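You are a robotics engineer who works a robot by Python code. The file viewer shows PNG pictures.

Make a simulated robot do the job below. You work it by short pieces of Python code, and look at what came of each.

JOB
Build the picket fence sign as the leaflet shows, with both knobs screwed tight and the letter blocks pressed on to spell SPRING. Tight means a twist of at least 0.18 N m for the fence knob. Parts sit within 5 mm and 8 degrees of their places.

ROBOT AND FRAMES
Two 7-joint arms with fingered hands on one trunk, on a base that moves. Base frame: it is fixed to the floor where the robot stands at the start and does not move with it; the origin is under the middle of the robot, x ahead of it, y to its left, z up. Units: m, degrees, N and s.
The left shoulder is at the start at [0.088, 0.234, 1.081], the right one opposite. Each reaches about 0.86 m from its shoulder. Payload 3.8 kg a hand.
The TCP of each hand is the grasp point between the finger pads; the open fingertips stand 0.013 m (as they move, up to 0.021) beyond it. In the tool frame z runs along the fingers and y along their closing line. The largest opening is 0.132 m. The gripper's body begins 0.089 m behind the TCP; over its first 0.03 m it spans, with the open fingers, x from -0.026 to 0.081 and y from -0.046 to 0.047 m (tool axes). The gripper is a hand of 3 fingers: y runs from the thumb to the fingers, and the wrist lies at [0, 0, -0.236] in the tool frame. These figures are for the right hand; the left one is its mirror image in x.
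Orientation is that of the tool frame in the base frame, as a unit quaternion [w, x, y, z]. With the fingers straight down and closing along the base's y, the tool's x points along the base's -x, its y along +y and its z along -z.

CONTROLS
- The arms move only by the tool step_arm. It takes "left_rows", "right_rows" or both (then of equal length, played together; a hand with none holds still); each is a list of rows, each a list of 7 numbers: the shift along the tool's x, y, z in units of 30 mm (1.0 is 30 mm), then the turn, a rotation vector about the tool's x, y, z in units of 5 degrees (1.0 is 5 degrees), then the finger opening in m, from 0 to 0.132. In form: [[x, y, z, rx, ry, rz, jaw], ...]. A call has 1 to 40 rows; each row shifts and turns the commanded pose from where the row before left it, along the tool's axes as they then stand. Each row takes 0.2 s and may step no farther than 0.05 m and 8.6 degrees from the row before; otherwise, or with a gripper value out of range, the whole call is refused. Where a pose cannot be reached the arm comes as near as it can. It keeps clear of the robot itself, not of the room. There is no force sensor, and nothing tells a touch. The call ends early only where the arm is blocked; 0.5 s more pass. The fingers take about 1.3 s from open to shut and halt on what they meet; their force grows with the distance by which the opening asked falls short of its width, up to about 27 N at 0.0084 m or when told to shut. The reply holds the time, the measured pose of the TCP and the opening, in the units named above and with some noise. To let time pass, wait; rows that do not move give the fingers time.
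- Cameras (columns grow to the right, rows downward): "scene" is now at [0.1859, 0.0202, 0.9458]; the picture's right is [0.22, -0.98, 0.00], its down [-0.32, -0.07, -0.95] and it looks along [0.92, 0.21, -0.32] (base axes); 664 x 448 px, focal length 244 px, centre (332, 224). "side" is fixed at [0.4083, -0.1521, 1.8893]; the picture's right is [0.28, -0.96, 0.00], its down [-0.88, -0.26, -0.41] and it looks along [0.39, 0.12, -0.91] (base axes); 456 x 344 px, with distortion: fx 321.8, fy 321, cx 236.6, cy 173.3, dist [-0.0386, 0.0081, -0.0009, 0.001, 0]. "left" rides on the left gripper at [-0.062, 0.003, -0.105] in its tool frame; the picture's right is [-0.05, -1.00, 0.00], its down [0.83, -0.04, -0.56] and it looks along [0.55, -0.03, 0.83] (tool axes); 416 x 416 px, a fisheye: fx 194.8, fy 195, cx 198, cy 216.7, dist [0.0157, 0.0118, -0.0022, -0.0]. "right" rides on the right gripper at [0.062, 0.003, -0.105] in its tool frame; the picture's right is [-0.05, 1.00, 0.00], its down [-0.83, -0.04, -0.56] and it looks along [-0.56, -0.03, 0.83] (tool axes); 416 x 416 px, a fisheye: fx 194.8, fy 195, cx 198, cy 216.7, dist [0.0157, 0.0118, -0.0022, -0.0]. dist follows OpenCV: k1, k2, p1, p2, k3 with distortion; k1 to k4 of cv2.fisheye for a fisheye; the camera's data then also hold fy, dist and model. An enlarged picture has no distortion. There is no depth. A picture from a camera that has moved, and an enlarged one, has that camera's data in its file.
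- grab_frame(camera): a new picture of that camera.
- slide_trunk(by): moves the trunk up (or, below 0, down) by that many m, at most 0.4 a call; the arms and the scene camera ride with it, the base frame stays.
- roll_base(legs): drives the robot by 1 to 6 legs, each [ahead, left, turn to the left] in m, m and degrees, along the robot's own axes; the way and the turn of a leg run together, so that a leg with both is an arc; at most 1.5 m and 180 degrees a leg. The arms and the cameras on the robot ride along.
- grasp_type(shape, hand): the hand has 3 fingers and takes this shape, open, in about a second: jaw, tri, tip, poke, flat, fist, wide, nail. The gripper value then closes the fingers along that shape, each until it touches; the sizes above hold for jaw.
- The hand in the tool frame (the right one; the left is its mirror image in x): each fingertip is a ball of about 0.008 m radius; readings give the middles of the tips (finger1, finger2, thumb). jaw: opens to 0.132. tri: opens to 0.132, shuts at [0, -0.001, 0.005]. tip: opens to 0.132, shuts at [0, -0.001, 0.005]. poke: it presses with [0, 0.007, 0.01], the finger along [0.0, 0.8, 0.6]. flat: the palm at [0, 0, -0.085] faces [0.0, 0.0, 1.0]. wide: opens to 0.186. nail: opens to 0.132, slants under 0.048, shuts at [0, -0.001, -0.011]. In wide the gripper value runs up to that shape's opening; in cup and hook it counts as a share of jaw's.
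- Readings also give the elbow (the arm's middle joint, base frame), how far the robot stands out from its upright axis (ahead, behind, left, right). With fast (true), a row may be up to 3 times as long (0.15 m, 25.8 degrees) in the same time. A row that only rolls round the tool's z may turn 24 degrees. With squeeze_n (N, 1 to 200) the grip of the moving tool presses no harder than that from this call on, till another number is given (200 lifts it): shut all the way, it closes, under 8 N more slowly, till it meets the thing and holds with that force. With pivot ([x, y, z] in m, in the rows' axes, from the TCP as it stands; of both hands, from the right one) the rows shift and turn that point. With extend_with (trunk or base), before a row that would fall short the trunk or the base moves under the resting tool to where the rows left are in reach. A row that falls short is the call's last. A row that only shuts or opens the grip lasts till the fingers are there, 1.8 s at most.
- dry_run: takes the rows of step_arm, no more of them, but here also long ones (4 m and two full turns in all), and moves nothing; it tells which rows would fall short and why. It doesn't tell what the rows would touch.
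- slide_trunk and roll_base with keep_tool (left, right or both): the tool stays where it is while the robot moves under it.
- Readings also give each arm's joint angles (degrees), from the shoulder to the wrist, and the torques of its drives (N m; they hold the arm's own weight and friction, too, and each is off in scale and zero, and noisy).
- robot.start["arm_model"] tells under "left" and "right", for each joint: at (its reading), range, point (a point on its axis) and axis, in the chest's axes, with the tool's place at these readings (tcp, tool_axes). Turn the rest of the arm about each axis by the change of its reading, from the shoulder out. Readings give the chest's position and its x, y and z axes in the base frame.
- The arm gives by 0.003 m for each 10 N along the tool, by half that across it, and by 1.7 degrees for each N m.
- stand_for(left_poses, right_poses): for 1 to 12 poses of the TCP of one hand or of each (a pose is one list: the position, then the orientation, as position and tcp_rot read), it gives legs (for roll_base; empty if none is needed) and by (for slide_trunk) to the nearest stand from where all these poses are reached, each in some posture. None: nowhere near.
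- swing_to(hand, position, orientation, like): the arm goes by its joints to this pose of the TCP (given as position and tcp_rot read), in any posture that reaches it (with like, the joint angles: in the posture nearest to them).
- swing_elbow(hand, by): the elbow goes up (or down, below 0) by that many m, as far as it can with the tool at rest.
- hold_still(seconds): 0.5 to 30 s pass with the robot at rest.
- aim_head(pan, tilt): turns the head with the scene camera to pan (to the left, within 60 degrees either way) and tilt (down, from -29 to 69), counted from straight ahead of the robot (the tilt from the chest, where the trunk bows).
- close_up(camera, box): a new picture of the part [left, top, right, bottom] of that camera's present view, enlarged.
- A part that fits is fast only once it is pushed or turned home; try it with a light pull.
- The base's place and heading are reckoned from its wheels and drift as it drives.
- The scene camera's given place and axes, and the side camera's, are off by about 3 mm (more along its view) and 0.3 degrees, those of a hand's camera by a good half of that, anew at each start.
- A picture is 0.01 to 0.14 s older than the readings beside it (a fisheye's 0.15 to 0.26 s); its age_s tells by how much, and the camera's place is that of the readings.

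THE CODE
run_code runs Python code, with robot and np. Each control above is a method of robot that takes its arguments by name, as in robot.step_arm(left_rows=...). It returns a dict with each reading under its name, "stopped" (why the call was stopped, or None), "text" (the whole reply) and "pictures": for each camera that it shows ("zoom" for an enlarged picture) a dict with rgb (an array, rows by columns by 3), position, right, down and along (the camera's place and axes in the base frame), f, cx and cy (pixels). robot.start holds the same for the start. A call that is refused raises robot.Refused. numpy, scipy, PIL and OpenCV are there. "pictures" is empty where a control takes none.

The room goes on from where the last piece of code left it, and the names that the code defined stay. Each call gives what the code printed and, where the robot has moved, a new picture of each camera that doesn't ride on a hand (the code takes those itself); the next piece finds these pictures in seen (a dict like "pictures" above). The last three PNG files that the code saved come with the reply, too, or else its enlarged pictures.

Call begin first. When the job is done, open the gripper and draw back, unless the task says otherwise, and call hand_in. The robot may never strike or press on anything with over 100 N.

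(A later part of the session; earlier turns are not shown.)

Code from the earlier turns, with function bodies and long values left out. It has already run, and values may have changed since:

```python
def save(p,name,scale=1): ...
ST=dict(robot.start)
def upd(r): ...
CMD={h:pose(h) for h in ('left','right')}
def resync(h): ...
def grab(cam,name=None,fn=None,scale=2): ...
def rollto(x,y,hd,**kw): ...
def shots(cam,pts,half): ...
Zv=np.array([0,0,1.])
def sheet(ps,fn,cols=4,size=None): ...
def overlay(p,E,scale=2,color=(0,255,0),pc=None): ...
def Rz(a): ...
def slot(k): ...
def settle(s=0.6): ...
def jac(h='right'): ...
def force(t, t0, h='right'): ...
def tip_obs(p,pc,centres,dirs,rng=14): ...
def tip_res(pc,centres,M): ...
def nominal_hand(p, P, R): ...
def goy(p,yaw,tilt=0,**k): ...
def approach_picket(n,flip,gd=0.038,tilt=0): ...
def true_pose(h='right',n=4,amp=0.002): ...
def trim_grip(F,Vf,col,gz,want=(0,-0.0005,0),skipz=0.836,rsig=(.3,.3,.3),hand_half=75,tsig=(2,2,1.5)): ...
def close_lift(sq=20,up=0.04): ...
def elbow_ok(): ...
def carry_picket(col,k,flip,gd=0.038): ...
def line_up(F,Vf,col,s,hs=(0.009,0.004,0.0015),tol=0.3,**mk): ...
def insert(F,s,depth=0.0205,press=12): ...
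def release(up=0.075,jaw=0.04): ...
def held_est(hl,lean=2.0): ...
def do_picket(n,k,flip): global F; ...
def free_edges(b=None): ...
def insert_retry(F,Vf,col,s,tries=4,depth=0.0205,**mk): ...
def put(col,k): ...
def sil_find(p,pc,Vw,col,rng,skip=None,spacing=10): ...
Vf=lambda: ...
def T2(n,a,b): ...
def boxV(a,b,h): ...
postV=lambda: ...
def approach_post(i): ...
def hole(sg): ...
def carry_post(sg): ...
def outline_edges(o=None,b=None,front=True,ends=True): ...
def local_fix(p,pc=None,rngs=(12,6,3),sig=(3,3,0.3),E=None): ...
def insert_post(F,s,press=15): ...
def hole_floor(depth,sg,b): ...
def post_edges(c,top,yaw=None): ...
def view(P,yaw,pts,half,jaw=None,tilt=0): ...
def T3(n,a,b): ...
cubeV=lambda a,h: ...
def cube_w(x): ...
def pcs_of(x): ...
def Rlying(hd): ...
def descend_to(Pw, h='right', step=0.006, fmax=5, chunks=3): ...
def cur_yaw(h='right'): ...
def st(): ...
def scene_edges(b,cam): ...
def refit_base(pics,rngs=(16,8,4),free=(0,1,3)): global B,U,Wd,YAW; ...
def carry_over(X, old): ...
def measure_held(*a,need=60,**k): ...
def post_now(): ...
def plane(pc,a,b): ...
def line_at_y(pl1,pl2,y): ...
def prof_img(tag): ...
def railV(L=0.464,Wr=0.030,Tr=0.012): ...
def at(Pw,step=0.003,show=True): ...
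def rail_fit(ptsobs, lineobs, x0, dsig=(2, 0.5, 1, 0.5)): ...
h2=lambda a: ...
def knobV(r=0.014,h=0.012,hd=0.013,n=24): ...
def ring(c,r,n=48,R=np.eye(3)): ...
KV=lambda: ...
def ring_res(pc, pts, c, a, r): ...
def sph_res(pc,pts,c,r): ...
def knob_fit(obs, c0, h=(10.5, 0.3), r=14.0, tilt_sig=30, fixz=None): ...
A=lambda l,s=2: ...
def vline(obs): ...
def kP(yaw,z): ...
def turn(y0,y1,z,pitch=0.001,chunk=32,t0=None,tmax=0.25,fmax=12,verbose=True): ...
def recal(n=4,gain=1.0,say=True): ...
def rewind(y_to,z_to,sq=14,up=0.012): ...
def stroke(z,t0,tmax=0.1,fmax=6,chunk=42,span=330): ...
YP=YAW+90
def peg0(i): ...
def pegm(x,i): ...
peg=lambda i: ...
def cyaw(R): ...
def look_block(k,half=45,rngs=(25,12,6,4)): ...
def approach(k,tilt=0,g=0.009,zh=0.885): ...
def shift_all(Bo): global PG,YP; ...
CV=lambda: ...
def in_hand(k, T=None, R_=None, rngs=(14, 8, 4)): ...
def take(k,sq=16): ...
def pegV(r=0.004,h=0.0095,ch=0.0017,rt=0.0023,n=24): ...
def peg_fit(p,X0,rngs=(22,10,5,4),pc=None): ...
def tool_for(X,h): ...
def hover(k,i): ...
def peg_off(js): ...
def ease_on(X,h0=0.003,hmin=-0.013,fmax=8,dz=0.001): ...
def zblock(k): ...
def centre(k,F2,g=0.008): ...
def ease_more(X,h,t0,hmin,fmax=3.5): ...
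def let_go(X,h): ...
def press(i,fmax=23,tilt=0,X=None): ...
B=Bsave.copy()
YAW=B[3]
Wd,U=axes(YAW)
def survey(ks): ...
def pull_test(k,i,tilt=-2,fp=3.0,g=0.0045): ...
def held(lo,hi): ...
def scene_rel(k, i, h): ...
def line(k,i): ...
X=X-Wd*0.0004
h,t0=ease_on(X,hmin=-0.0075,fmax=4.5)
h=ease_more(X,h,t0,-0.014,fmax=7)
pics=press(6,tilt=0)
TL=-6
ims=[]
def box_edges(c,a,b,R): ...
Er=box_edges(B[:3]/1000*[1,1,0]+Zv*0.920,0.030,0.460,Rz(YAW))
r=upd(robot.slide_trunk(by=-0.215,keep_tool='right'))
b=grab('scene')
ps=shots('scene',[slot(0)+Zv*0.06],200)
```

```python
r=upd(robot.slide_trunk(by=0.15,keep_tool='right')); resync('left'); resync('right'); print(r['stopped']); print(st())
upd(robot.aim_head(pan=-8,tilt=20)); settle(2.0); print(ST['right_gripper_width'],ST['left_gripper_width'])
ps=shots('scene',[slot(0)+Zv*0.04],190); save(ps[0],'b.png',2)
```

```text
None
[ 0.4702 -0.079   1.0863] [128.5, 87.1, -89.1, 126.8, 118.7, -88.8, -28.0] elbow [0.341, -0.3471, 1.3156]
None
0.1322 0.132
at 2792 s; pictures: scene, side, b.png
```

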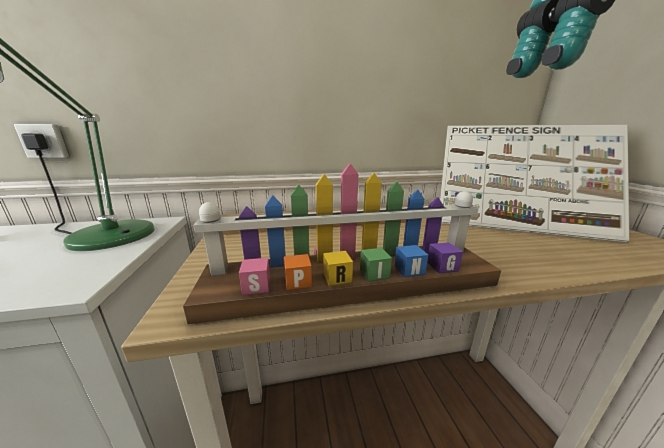

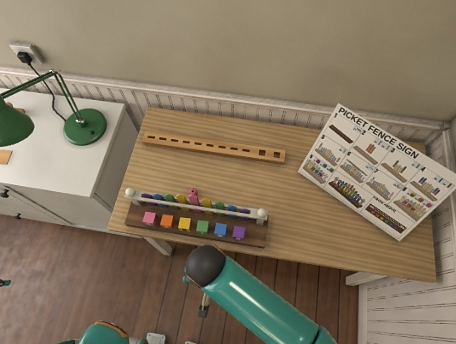

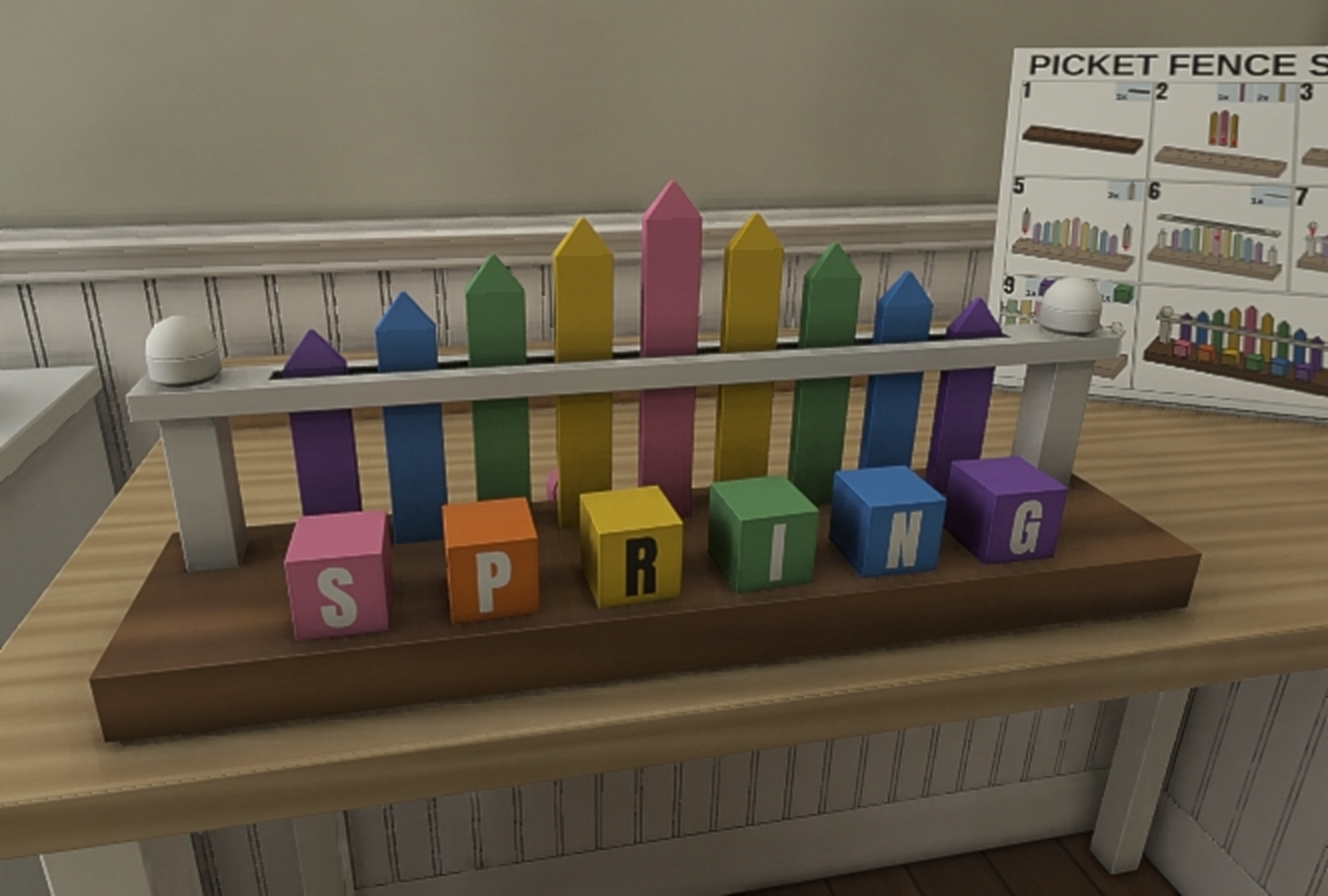

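Request:
hand_in()

```text
Handed in.
```

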